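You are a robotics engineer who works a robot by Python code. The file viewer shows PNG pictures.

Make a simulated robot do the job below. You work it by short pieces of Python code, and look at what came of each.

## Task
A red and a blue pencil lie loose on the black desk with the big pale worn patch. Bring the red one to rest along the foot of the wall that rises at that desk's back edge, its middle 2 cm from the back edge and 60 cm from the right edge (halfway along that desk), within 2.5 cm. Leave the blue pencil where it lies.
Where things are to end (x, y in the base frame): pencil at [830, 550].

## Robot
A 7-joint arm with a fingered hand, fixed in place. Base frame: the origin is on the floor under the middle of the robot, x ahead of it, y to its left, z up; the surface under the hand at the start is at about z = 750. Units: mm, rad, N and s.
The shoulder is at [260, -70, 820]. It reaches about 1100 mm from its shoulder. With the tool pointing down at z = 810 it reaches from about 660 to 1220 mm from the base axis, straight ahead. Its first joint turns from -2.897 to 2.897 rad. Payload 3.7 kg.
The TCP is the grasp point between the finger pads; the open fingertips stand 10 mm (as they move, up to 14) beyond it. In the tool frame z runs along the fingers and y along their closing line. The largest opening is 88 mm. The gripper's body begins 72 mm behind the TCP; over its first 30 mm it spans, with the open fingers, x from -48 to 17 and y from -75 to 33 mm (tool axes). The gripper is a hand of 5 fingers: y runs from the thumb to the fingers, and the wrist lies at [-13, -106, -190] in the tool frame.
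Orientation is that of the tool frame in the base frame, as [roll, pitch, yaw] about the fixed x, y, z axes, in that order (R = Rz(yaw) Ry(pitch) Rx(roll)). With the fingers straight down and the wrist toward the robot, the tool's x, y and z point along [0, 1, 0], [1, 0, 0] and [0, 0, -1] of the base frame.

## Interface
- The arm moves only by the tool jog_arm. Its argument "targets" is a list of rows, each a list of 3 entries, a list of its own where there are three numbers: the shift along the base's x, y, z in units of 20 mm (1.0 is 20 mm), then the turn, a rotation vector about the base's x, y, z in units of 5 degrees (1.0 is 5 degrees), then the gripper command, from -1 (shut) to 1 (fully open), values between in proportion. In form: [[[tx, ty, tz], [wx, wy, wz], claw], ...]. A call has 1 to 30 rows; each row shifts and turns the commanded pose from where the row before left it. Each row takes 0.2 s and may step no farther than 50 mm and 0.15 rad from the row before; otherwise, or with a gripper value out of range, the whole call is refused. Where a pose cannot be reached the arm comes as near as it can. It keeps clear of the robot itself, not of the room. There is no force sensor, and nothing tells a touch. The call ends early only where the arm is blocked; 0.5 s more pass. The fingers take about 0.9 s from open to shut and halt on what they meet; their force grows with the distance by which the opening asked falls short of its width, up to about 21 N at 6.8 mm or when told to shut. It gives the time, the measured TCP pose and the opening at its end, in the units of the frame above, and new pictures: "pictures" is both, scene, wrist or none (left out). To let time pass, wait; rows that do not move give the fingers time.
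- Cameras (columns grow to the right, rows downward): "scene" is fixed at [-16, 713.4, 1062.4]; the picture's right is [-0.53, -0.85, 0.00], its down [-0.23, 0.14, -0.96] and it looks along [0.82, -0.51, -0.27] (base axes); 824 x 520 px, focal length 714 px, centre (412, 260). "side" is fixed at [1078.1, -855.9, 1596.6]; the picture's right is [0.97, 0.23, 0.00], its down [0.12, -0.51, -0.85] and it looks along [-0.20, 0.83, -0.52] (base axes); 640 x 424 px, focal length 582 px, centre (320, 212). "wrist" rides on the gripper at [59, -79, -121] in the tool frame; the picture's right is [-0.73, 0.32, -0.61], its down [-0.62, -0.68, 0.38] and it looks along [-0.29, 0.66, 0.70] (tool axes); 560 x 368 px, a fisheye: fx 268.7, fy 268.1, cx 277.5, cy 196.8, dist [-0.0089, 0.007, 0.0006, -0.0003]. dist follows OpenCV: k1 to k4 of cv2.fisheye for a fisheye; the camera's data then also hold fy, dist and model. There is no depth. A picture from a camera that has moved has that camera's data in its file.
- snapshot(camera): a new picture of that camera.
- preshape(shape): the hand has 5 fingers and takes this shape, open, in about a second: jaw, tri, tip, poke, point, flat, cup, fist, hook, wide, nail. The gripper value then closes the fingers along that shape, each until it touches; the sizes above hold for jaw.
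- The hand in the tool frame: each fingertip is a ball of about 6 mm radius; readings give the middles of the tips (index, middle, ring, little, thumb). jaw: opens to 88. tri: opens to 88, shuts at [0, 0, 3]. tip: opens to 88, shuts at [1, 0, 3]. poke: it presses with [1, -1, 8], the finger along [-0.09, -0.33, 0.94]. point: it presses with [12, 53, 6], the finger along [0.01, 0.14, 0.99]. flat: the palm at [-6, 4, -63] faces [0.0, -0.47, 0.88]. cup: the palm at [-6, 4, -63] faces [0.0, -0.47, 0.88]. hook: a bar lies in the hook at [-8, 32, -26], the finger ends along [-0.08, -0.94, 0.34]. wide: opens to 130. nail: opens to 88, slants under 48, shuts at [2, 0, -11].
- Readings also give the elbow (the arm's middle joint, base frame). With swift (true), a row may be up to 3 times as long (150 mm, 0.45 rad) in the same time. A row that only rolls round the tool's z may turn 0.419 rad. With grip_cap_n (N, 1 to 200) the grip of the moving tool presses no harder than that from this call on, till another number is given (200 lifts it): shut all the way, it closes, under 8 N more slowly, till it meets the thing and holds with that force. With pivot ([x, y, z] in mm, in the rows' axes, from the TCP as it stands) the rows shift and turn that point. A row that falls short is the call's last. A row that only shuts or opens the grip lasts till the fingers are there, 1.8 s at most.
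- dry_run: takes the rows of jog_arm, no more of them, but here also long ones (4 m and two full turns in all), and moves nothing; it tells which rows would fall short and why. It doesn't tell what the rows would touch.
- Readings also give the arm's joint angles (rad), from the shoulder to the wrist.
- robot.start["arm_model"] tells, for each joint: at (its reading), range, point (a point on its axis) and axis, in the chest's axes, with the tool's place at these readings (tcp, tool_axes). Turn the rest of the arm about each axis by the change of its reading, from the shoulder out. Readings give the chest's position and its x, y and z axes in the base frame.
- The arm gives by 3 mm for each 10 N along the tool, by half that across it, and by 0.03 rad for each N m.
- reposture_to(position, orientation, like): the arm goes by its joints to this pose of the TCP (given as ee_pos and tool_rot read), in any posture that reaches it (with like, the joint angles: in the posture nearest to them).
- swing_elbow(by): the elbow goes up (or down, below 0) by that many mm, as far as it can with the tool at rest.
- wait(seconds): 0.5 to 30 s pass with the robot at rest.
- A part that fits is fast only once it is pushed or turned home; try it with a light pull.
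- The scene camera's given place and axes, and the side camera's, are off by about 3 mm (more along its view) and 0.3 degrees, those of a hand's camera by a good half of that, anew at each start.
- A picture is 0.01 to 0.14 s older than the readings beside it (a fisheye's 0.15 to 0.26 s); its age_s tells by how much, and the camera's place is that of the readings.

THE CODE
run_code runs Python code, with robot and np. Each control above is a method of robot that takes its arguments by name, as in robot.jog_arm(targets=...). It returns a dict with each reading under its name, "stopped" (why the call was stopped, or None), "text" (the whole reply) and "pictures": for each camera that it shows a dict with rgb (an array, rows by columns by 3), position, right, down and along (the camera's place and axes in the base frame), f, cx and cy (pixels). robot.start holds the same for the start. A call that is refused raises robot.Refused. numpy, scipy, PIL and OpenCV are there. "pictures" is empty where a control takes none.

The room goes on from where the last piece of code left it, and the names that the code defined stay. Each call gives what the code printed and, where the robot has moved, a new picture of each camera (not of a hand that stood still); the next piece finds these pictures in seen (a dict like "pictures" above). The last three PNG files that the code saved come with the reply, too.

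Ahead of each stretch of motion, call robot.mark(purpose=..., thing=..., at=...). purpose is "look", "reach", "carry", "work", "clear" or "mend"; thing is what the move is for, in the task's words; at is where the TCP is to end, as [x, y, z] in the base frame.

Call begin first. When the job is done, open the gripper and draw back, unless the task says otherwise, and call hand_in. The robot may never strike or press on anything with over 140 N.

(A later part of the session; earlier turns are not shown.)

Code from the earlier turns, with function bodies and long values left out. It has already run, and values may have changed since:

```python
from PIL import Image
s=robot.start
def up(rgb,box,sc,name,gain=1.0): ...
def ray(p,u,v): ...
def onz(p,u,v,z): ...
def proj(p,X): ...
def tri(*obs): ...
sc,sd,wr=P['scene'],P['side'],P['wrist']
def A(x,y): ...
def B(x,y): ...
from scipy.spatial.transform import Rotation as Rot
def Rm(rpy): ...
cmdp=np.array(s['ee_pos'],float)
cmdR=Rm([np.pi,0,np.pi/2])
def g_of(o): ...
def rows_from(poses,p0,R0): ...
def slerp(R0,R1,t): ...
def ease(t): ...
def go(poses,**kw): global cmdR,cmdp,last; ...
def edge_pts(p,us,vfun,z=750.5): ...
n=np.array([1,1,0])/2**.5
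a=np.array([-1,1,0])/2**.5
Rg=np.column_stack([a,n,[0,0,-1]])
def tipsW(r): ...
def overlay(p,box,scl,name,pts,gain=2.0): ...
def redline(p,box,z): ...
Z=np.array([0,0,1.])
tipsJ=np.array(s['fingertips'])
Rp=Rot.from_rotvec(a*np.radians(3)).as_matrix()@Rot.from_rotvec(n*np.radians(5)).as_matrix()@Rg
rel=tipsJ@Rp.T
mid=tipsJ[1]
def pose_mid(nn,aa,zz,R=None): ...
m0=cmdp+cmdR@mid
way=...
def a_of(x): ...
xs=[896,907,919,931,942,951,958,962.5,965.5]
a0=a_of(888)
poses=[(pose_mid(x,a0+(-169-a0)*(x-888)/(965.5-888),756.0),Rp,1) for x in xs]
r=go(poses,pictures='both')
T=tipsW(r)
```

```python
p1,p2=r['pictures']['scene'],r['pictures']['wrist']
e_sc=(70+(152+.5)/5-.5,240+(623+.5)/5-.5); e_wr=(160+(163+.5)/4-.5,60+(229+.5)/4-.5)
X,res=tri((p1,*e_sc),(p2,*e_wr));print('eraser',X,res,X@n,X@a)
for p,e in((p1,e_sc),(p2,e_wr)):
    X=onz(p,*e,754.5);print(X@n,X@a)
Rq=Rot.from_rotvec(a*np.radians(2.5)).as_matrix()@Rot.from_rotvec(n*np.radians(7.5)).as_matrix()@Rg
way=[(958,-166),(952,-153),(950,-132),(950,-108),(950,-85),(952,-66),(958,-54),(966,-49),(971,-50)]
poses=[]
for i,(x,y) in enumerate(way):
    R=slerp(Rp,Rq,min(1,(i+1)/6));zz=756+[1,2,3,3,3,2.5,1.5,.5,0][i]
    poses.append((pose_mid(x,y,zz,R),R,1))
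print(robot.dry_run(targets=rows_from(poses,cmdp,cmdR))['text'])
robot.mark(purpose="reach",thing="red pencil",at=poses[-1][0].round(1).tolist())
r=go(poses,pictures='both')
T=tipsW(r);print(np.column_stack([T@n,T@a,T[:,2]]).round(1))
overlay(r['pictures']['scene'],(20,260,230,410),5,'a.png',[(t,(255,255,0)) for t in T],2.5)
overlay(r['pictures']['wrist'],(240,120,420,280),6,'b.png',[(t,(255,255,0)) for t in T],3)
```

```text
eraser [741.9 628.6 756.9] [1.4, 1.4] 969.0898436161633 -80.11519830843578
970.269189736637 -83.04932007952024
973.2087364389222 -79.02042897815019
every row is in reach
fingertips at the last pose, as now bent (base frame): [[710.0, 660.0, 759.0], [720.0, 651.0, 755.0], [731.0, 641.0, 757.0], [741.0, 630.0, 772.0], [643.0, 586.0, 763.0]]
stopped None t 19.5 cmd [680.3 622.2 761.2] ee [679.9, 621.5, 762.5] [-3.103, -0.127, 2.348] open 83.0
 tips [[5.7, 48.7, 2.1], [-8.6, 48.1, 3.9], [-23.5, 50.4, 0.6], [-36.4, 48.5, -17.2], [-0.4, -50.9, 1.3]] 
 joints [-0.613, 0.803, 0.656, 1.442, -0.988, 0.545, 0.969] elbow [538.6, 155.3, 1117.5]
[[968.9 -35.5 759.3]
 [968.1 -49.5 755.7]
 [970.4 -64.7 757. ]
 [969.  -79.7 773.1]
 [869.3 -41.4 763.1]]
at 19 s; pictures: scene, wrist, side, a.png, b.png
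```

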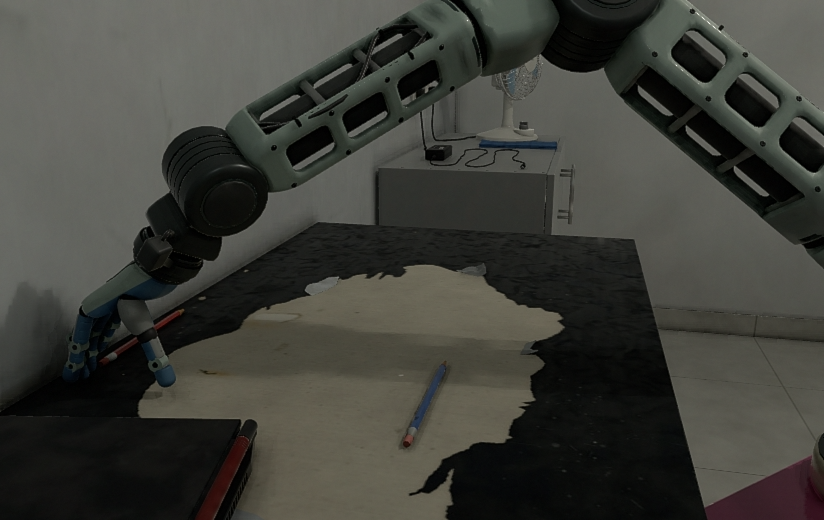

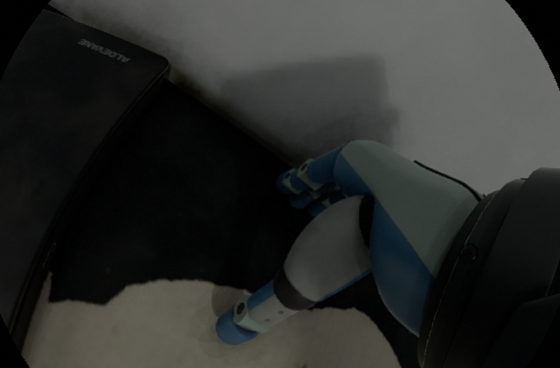

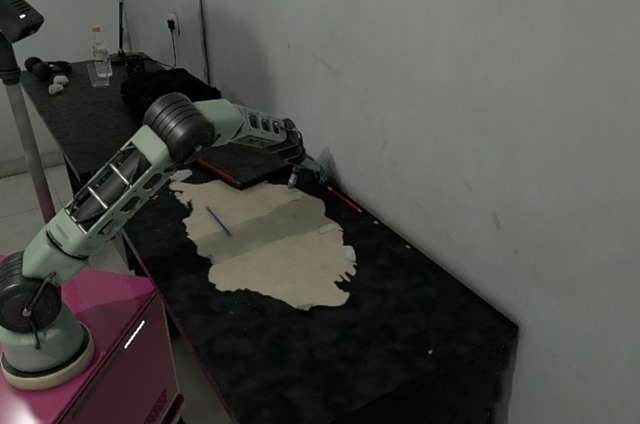

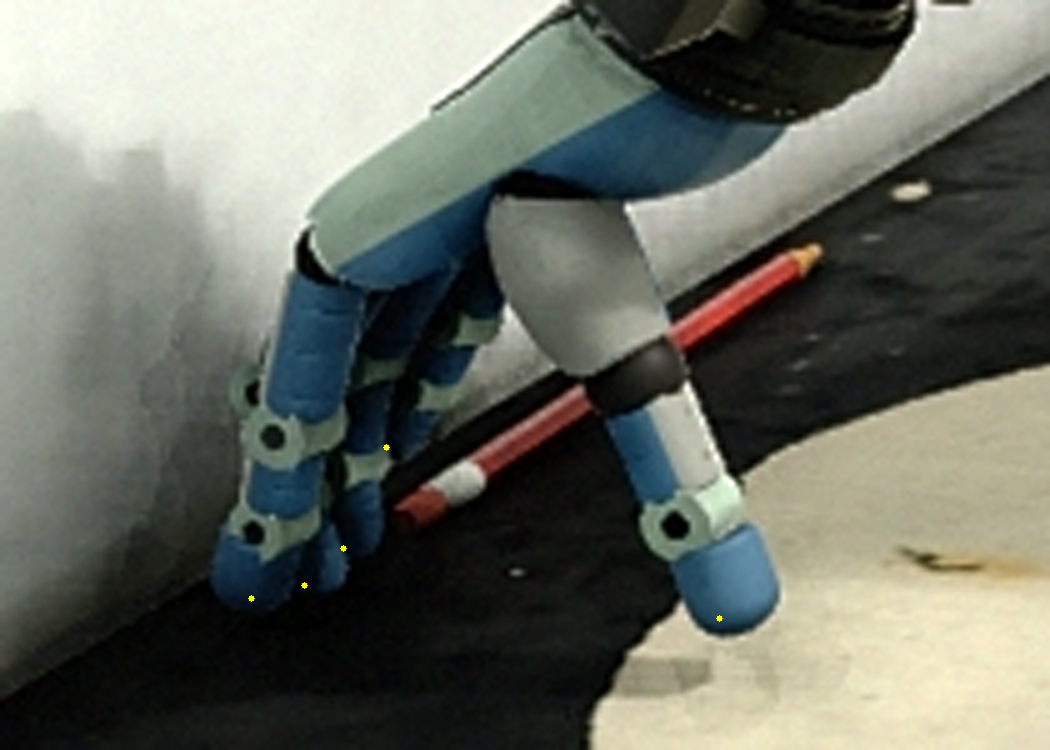

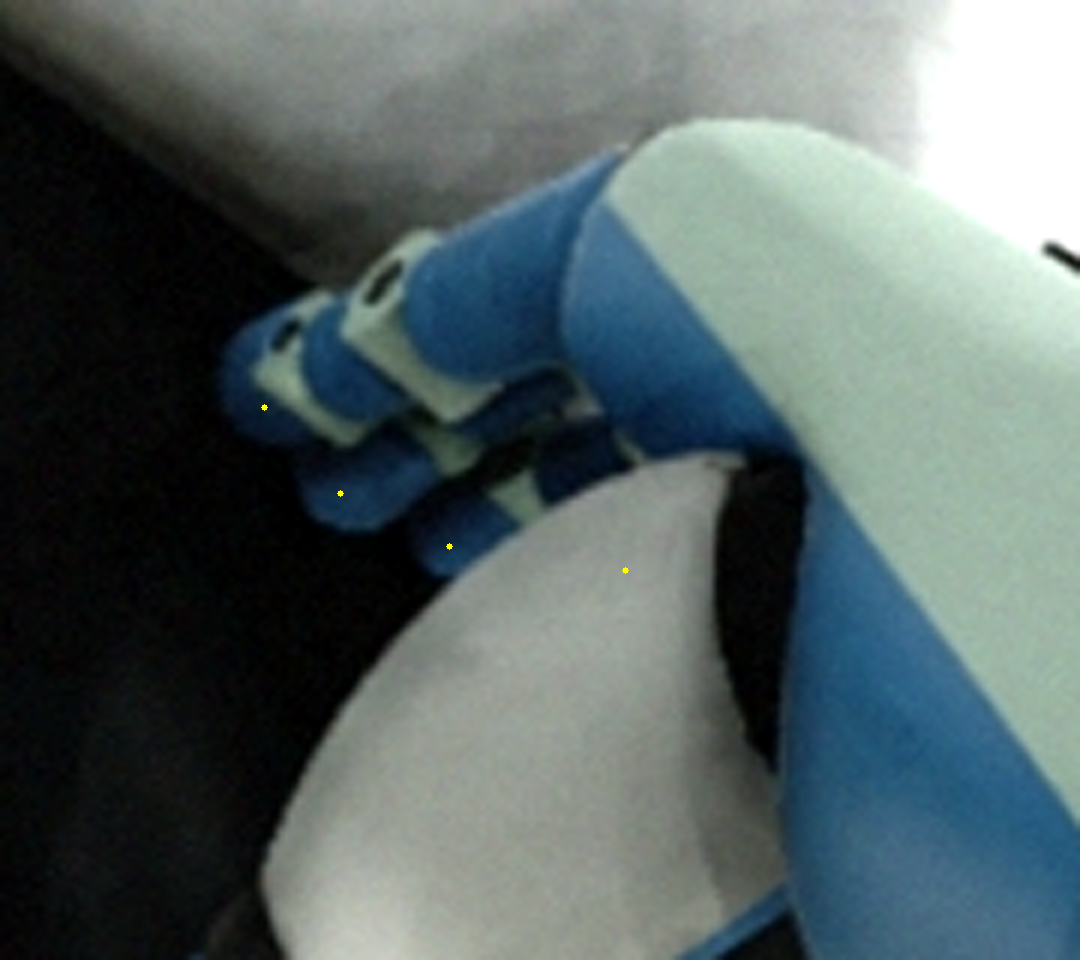

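```python
S=seen
overlay(S['side'],(295,160,375,225),13,'a.png',[(t,(255,255,0)) for t in T[[2]]],3)
overlay(S['scene'],(55,335,135,395),13,'b.png',[(t,(255,255,0)) for t in T[[2]]],4)
tp=(20+(821+.5)/5-.5,260+(247+.5)/5-.5)
X=onz(S['scene'],*tp,755.5);print('tip',X@n,X@a)
Q=redline(S['side'],(320,180,370,220),754.5);f=np.polyfit(Q@a,Q@n,1);print((Q@a).min(),(Q@a).max(),np.polyval(f,[-80,-168]))
```

```text
tip 974.0795938092963 -256.19335539471854
-238.06945339463726 -105.62042798650626 [973.09443565 973.57980159]
at 19 s; pictures: a.png, b.png
```

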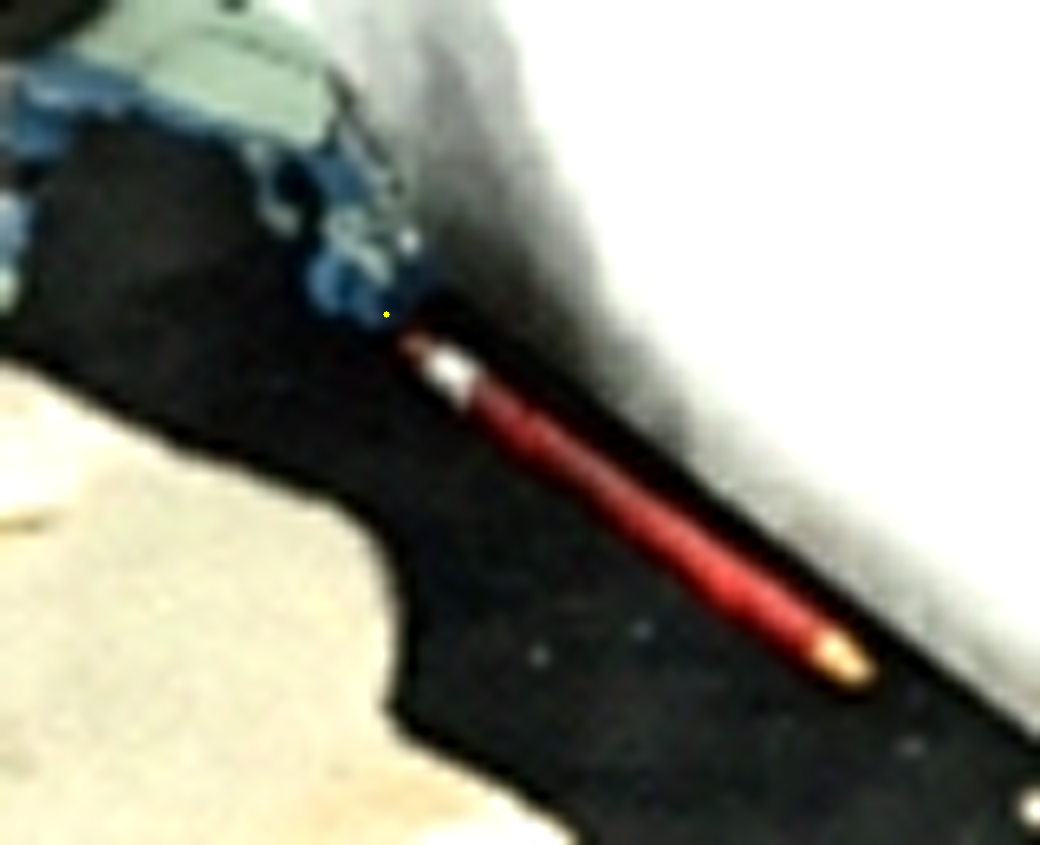

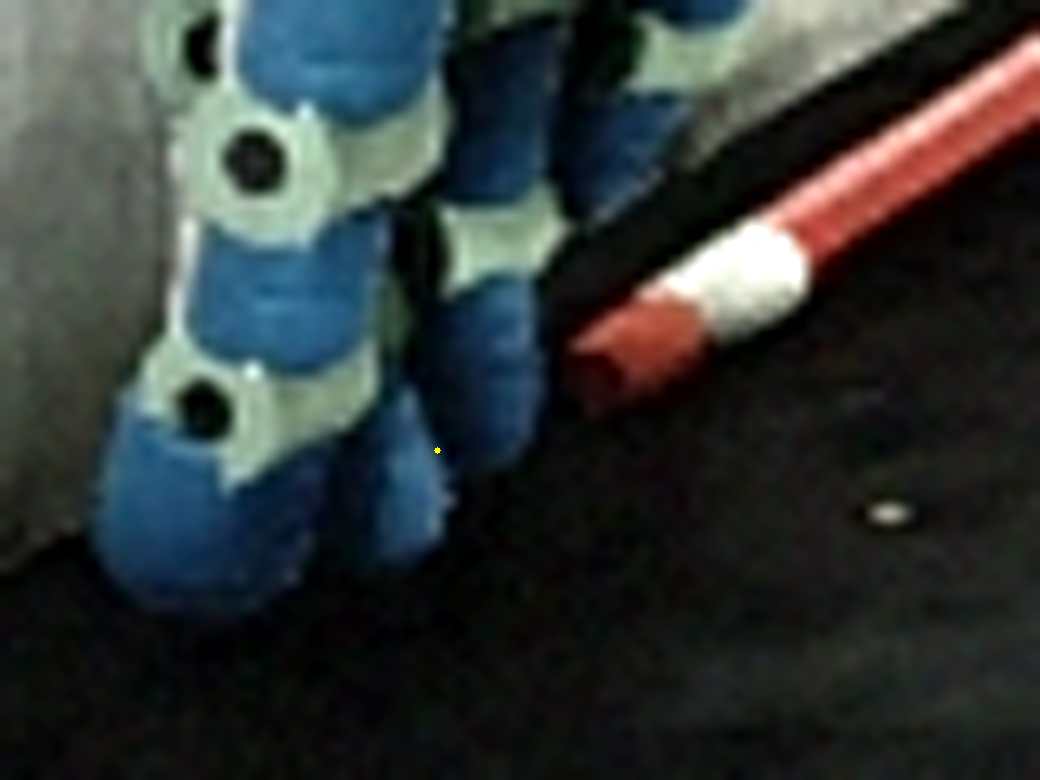

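```python
ys=[-55,-61,-68,-75,-81,-86,-89]
poses=[(pose_mid(971+1.0*(-50-y)/39,y,756,Rq),Rq,1) for y in ys]
robot.mark(purpose="carry",thing="red pencil",at=poses[-1][0].round(1).tolist())
r=go(poses,pictures='both')
T=tipsW(r);print(np.column_stack([T@n,T@a,T[:,2]]).round(1))
S2=robot.snapshot(camera='side')['pictures']['side']
G=[(np.array([830,550,754.]),(0,255,0))]
overlay(r['pictures']['scene'],(50,260,230,400),6,'a.png',G,2.5)
overlay(S2,(305,165,385,230),13,'b.png',G,3)
for nm,p,box in (('sd',S2,(325,185,380,230)),('sc',r['pictures']['scene'],(70,280,260,390))):
    Q=redline(p,box,754.5);f=np.polyfit(Q@a,Q@n,1)
    print(nm,len(Q),'a range',(Q@a).min().round(1),(Q@a).max().round(1),'n at mid',np.polyval(f,-198).round(1),'ang',np.degrees(f[0]).round(1))
```

```text
stopped None t 21.4 cmd [708.6 595.3 761.2] ee [708.4, 596.3, 762.6] [-3.098, -0.128, 2.35] open 83.6
 tips [[5.7, 48.7, 2.1], [-9.2, 49.4, 3.3], [-23.5, 50.4, 0.6], [-36.4, 48.5, -17.2], [-0.4, -50.9, 1.3]] 
 joints [-0.541, 0.798, 0.675, 1.464, -0.963, 0.524, 0.901] elbow [551.9, 138.5, 1121.6]
[[ 971.2  -73.4  759.1]
 [ 971.7  -88.   756. ]
 [ 972.7 -102.5  756.8]
 [ 971.5 -117.6  772.9]
 [ 871.7  -79.5  763.5]]
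sd 82 a range -264.2 -133.4 n at mid 973.4 ang -1.6
sc 167 a range -274.5 -120.0 n at mid 973.0 ang -2.6
at 21 s; pictures: scene, wrist, side, a.png, b.png
```

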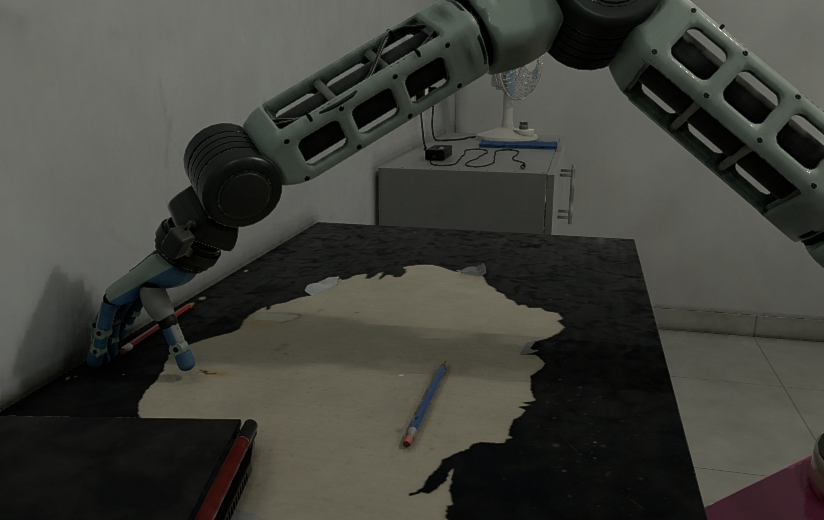

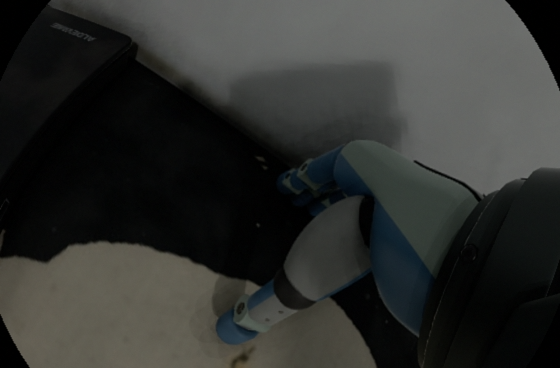

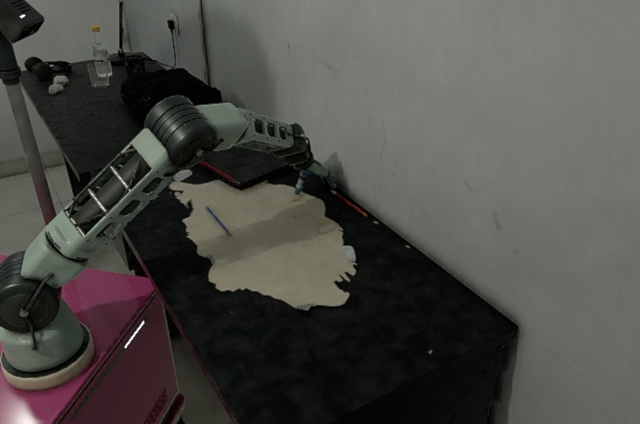

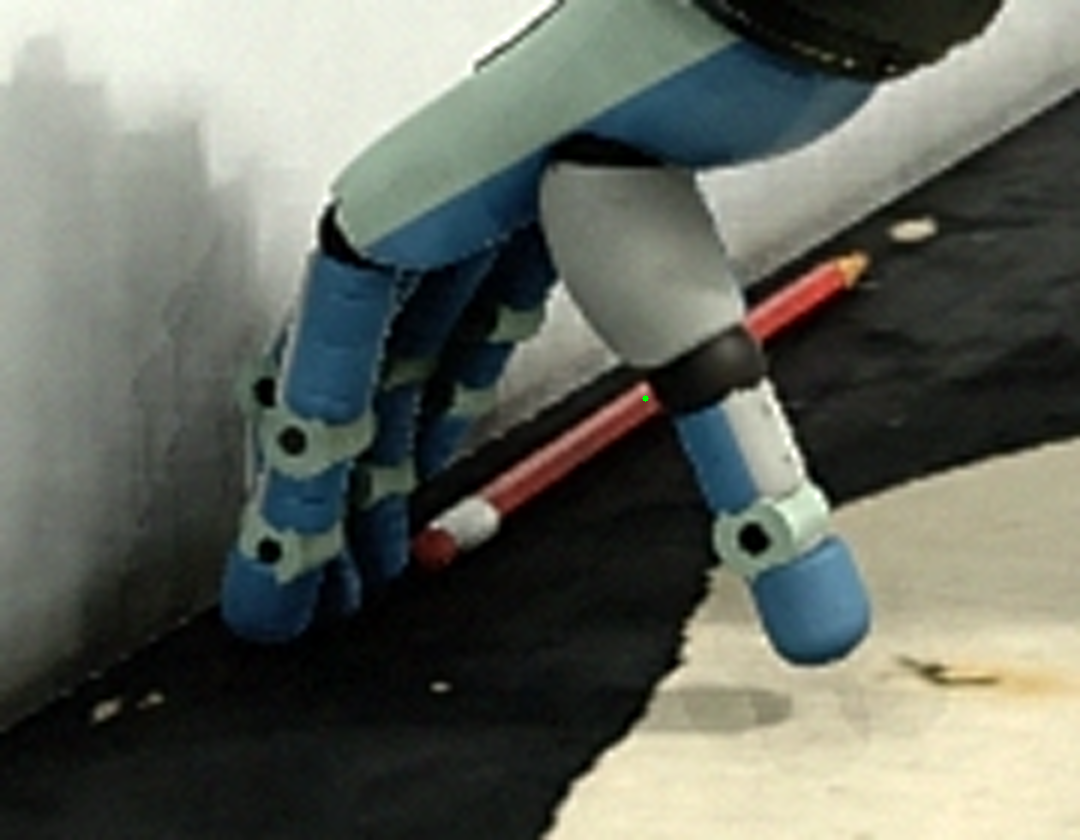

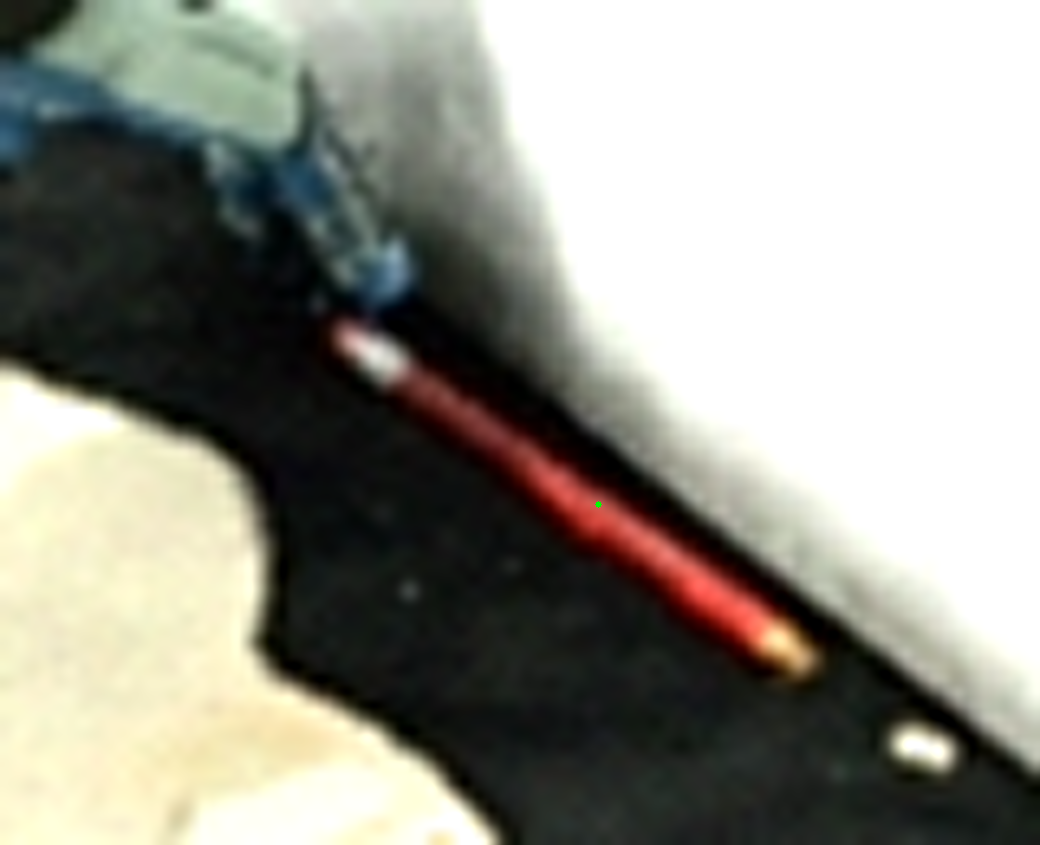

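```python
way=[(971.5,-84,759),(969,-81,770),(961,-81,790),(947,-85,815),(928,-92,842),(908,-100,866),(892,-106,884),(883,-110,893)]
poses=[(pose_mid(x,y,z,Rq),Rq,1) for x,y,z in way]
robot.mark(purpose="clear",thing="red pencil",at=poses[-1][0].round(1).tolist())
r=go(poses,pictures='both')
S2=robot.snapshot(camera='side')['pictures']['side'];S1=robot.snapshot(camera='scene')['pictures']['scene']
overlay(S1,(80,270,230,380),7,'a.png',G,2.5)
overlay(S2,(305,165,385,230),13,'b.png',G,3)
d=np.abs(S1['rgb'].astype(int)-sc['rgb'].astype(int)).max(2)
Image.fromarray(np.clip(d*6,0,255).astype(np.uint8)).save('c.png')
for nm,p,box in (('sd',S2,(325,185,380,230)),('sc',S1,(70,280,260,390))):
    Q=redline(p,box,754.5);f=np.polyfit(Q@a,Q@n,1)
    print(nm,len(Q),'a range',(Q@a).min().round(1),(Q@a).max().round(1),'n at mid',np.polyval(f,-198).round(1),'ang',np.degrees(f[0]).round(1))
```

```text
stopped None t 23.4 cmd [660.5 517.5 898.2] ee [660.9, 516.5, 898.2] [-3.095, -0.129, 2.346] open 87.6
 tips [[5.7, 48.7, 2.1], [-9.2, 49.4, 3.3], [-23.5, 50.4, 0.6], [-36.4, 48.5, -17.2], [-0.4, -50.9, 1.3]] 
 joints [-0.309, 0.534, 0.904, 1.632, -0.78, 0.639, 0.789] elbow [496.7, 39.2, 1209.3]
sd 99 a range -264.2 -128.4 n at mid 973.0 ang -2.1
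sc 294 a range -274.5 -116.0 n at mid 973.4 ang -2.4
at 23 s; pictures: scene, wrist, side, a.png, b.png, c.png
```

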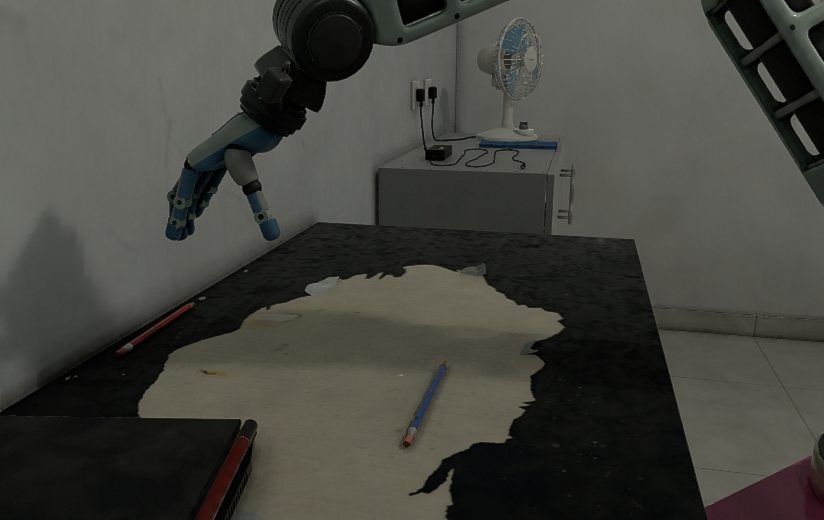

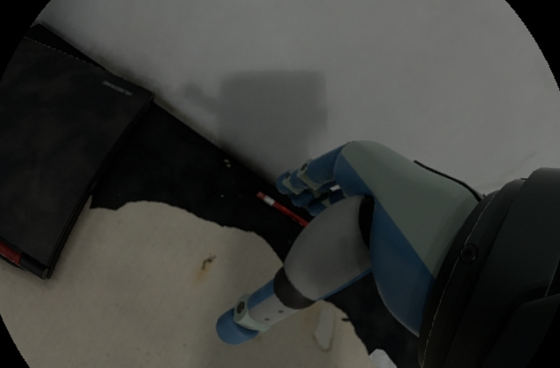

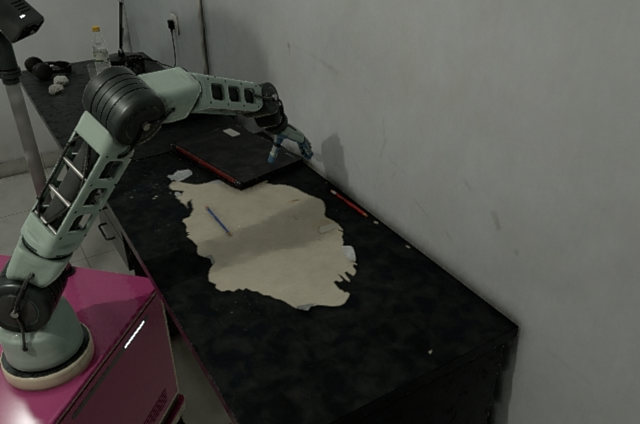

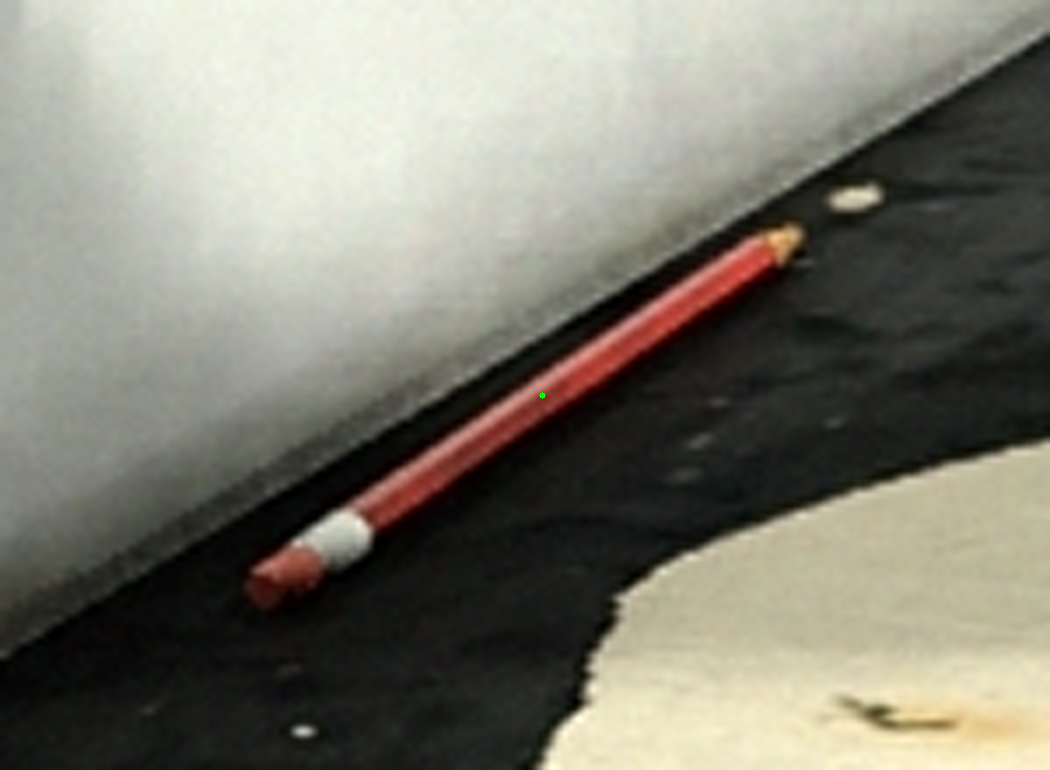

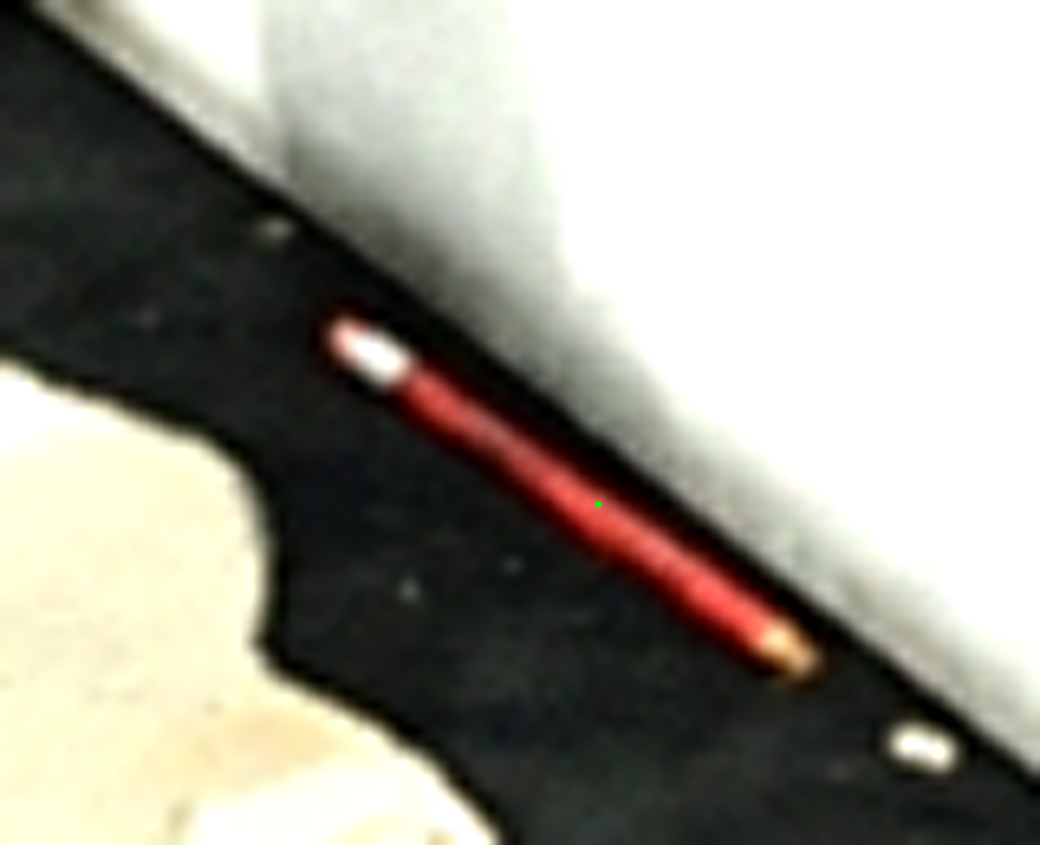

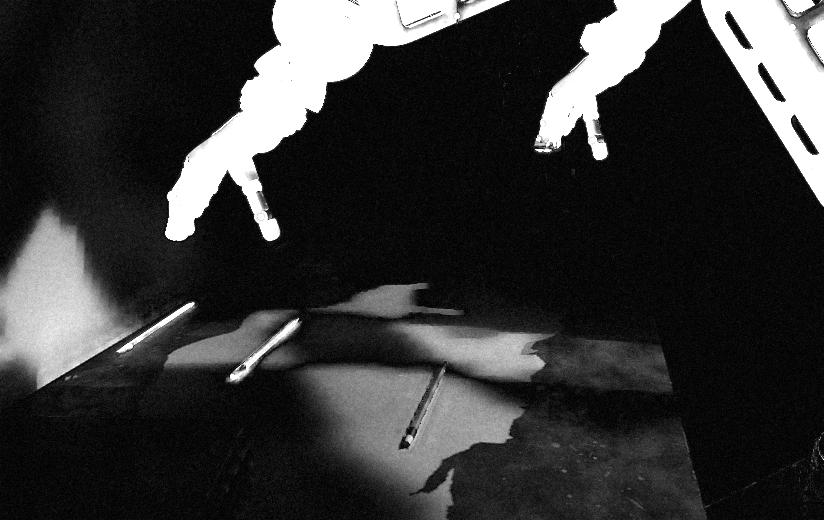

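```python
f1=lambda x,y:(80+(x+.5)/7-.5,270+(y+.5)/7-.5)
f2=lambda x,y:(305+(x+.5)/13-.5,165+(y+.5)/13-.5)
Ea,ra=tri((S1,*f1(263,590)),(S2,*f2(334,328)));Tp,rb=tri((S1,*f1(805,229)),(S2,*f2(822,672)))
M=(Ea+Tp)/2;print(Ea,Tp,ra,rb,'len',np.linalg.norm(Ea-Tp),'mid',M,'err',np.linalg.norm(M[:2]-[830,550]))
print('from back edge',996.8-M@n,'from right edge',(M-np.array([1269.2,140.5,750]))@a,'angle',np.degrees(np.arctan2((Tp-Ea)@n,-(Tp-Ea)@a)))
```

```text
[757.6 607.9 757.2] [889.2 488.9 755.9] [0.1, 0.1] [0.5, 0.5] len 177.42956348929005 mid [823.4  548.4  756.55] err 6.791170738539775
from back edge 26.790917568294162 from right edge 603.6570590989555 angle 2.878369499734035
at 23 s; pictures: none, as the robot has not moved
```

Request:
hand_in()

```text
Handed in.
```

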